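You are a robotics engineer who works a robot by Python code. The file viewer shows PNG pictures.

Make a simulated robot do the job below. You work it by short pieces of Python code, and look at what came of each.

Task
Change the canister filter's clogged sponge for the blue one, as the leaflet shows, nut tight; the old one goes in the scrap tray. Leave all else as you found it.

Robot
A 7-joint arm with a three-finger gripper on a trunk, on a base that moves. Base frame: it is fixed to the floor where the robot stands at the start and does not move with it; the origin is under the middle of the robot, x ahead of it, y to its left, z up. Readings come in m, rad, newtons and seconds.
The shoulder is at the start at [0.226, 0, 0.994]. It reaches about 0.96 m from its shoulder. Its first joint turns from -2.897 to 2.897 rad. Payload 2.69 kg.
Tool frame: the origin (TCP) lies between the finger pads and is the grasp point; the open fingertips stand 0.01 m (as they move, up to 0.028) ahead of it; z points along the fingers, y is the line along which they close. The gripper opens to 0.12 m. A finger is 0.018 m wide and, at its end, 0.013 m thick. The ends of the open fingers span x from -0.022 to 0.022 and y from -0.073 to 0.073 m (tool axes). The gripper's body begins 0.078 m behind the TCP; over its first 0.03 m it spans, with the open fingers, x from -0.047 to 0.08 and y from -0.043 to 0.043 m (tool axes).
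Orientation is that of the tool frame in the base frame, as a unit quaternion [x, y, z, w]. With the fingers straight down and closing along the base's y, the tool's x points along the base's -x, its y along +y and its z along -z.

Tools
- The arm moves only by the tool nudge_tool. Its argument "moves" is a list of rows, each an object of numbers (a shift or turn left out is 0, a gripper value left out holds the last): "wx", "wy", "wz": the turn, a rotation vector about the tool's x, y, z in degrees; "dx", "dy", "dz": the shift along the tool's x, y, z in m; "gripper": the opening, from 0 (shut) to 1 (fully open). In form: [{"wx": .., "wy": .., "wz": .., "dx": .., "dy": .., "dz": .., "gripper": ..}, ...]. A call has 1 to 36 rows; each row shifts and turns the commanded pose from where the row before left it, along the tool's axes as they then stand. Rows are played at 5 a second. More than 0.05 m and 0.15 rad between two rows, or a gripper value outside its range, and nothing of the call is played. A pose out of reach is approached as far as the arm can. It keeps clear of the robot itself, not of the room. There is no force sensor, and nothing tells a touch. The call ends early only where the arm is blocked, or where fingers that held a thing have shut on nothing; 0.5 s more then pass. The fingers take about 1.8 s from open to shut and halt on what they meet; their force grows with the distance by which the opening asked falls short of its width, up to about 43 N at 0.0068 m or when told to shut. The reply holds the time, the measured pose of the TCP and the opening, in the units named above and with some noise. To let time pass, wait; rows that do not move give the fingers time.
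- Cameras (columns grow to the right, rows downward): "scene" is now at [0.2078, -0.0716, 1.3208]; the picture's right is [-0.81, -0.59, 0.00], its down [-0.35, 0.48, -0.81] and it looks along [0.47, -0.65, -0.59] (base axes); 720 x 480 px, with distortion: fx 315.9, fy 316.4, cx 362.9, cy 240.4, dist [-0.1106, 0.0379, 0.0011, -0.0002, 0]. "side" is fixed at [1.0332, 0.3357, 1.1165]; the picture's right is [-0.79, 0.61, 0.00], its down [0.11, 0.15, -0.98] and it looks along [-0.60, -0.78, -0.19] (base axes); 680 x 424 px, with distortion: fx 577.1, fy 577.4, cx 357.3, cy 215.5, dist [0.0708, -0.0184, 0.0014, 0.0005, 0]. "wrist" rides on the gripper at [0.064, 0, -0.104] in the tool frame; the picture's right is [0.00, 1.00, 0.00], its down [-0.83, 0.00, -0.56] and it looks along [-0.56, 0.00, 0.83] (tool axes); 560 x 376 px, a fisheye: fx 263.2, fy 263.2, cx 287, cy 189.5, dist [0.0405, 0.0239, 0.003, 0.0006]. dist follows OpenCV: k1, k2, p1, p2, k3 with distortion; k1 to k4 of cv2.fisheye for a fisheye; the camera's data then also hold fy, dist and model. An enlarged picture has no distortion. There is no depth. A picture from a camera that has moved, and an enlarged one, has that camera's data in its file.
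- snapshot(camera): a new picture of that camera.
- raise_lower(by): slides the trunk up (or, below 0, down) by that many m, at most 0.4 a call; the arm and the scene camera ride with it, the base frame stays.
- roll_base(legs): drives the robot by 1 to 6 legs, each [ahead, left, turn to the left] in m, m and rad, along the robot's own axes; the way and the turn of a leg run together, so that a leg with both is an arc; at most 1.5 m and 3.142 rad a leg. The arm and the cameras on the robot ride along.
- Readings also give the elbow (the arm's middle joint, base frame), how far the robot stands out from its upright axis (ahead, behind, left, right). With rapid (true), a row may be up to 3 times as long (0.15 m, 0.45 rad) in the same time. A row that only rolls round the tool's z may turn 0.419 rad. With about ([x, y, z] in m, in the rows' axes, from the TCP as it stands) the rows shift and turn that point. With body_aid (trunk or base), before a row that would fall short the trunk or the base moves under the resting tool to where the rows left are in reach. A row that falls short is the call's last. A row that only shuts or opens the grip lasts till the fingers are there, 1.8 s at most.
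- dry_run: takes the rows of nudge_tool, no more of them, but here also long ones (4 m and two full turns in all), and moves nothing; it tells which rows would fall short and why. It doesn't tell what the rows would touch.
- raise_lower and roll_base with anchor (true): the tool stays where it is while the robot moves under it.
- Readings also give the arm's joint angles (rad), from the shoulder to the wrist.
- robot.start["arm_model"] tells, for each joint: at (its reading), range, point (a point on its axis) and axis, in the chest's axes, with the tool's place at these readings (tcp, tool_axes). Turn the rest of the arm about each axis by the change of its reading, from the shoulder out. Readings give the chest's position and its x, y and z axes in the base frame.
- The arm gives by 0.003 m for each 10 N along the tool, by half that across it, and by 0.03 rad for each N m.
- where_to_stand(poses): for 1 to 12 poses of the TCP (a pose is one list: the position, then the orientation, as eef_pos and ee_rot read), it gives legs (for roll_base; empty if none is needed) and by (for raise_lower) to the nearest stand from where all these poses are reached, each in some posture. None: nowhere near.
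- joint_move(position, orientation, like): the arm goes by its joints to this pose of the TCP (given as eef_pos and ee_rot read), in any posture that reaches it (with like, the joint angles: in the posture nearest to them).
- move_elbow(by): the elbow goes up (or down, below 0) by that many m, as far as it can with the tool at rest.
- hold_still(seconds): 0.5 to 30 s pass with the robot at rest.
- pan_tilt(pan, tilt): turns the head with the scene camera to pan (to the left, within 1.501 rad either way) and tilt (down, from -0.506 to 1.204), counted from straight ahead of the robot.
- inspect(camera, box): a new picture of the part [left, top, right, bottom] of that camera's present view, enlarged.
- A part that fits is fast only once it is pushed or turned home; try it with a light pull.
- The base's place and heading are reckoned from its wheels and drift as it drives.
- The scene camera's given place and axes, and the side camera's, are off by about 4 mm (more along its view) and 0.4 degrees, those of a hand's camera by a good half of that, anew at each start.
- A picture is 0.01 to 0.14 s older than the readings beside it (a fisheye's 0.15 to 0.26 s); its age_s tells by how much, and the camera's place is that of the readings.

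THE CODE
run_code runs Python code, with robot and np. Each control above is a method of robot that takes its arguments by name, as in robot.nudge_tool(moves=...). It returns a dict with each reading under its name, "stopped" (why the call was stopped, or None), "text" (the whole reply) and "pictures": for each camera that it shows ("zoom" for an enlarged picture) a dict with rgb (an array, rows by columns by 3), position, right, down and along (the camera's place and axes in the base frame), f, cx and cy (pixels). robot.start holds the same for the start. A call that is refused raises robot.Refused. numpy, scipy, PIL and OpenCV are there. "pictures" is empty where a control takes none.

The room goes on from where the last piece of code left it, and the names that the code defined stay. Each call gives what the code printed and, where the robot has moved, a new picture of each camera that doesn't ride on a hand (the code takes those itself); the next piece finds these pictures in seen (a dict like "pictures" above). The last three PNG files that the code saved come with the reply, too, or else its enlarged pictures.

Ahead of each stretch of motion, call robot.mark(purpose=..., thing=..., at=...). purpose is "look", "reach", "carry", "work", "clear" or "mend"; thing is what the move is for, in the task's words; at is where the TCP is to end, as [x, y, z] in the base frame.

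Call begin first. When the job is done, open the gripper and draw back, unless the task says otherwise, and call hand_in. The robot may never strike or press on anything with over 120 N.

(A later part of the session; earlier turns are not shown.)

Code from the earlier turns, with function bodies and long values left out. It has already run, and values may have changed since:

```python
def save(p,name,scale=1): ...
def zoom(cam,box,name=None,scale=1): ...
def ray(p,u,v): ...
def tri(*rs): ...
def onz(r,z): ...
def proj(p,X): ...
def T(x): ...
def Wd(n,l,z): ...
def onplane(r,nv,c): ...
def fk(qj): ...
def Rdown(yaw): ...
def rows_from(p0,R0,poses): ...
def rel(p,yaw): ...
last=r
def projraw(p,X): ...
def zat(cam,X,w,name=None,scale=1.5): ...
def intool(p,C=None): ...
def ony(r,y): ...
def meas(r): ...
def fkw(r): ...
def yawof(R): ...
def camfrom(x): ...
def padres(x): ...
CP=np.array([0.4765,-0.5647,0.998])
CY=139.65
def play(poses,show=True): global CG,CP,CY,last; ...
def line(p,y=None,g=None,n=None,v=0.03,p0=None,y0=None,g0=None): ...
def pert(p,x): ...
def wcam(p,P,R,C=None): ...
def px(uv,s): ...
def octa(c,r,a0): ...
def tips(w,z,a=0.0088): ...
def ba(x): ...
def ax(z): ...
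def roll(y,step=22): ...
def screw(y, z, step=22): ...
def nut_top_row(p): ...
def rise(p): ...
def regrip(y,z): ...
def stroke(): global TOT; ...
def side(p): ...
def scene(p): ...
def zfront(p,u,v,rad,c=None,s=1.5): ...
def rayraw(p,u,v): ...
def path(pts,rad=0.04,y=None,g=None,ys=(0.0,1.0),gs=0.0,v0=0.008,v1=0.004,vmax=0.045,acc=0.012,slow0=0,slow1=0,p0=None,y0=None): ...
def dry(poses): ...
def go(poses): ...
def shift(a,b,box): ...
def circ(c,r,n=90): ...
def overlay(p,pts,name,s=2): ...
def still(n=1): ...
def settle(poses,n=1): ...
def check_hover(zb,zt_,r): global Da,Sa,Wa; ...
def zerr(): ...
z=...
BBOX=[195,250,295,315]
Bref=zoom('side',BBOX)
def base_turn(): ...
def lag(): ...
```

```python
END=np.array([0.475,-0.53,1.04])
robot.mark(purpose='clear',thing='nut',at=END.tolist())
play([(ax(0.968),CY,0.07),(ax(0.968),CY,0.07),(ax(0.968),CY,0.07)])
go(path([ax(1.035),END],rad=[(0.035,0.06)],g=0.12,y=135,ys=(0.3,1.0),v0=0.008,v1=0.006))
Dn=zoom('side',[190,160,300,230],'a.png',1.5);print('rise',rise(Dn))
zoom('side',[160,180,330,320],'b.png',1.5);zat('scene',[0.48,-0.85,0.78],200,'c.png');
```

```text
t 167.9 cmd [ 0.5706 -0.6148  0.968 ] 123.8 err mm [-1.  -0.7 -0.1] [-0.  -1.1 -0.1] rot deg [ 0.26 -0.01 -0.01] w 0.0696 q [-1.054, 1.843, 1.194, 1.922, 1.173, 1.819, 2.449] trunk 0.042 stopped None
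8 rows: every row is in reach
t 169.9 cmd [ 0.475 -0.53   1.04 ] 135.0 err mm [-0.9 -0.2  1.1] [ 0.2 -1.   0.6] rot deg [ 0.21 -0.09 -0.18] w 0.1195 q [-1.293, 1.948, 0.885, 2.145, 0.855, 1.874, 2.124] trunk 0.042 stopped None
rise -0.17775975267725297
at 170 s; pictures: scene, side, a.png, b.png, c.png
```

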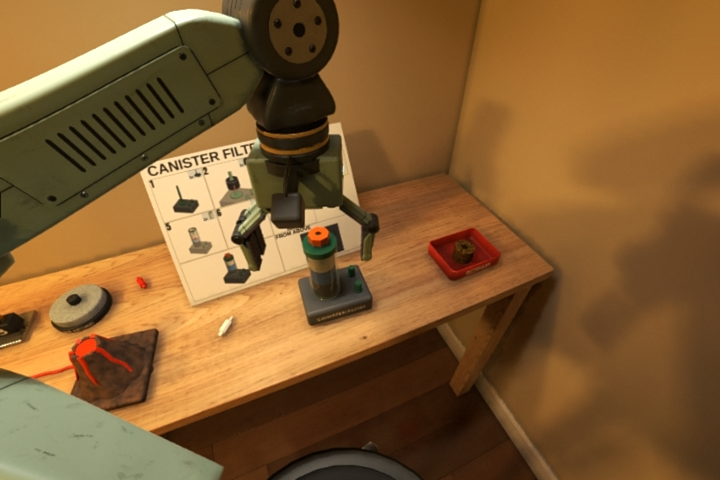

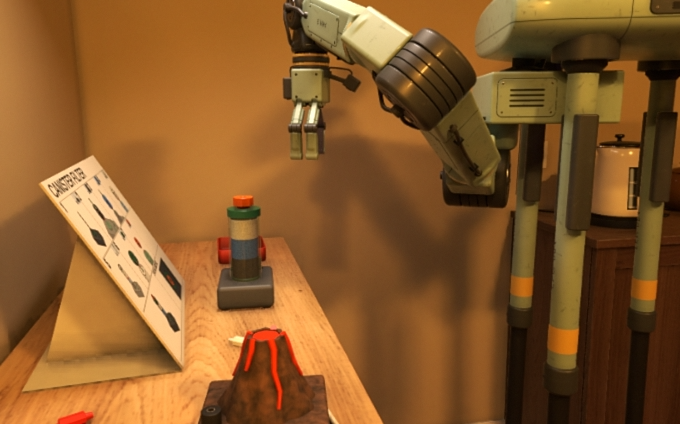

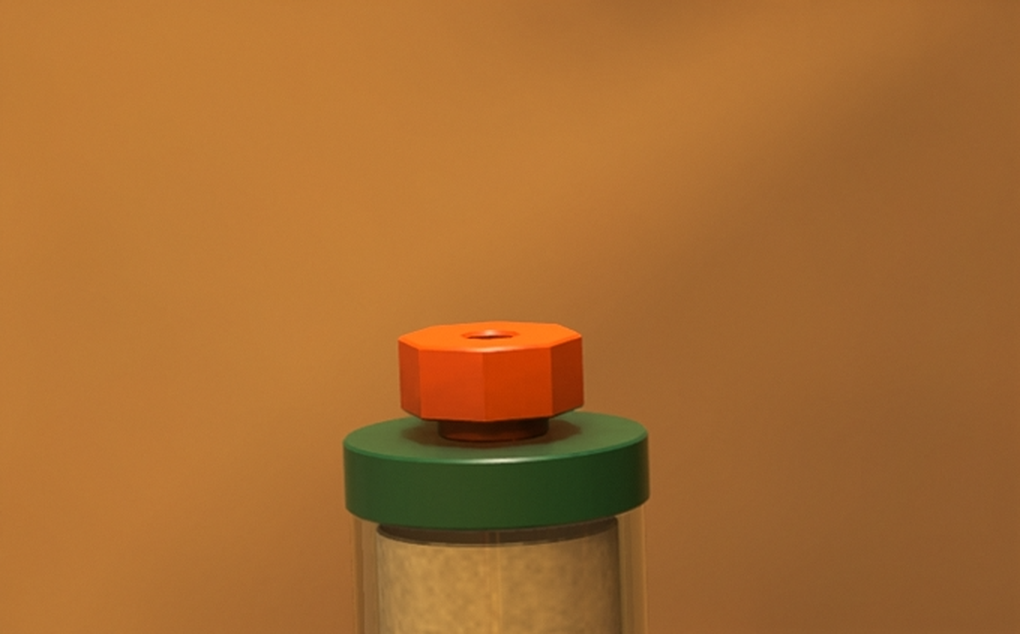

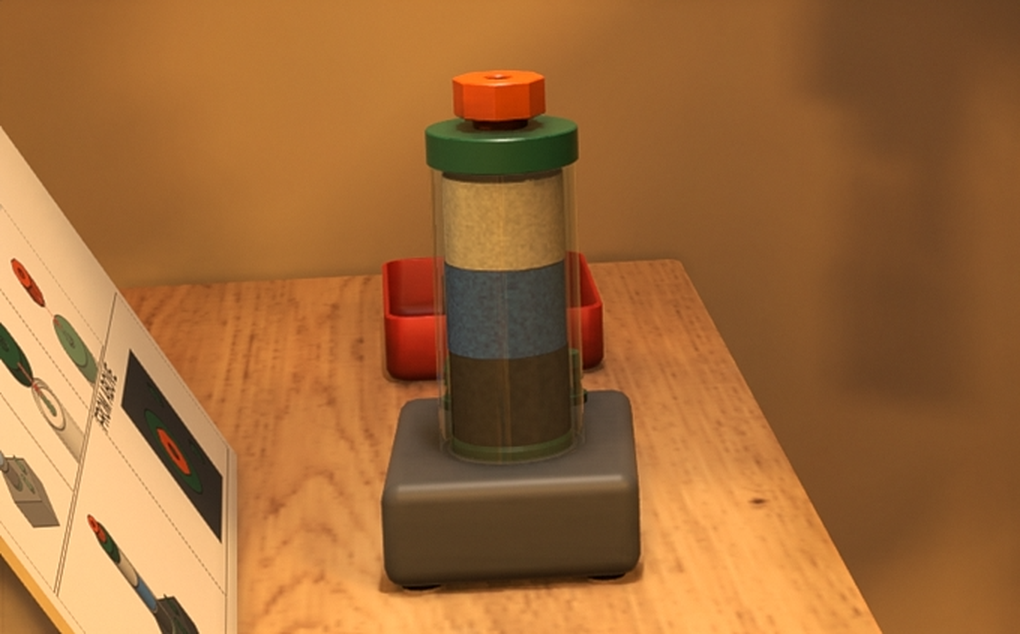

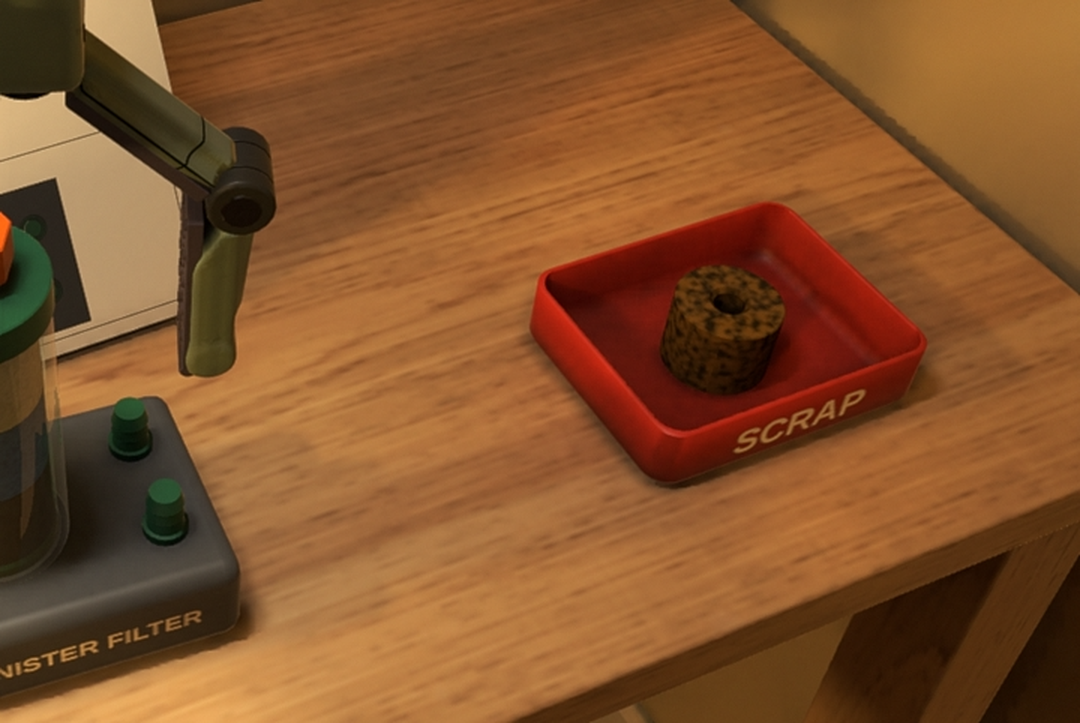

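Request:
hand_in()

```text
Handed in.
```

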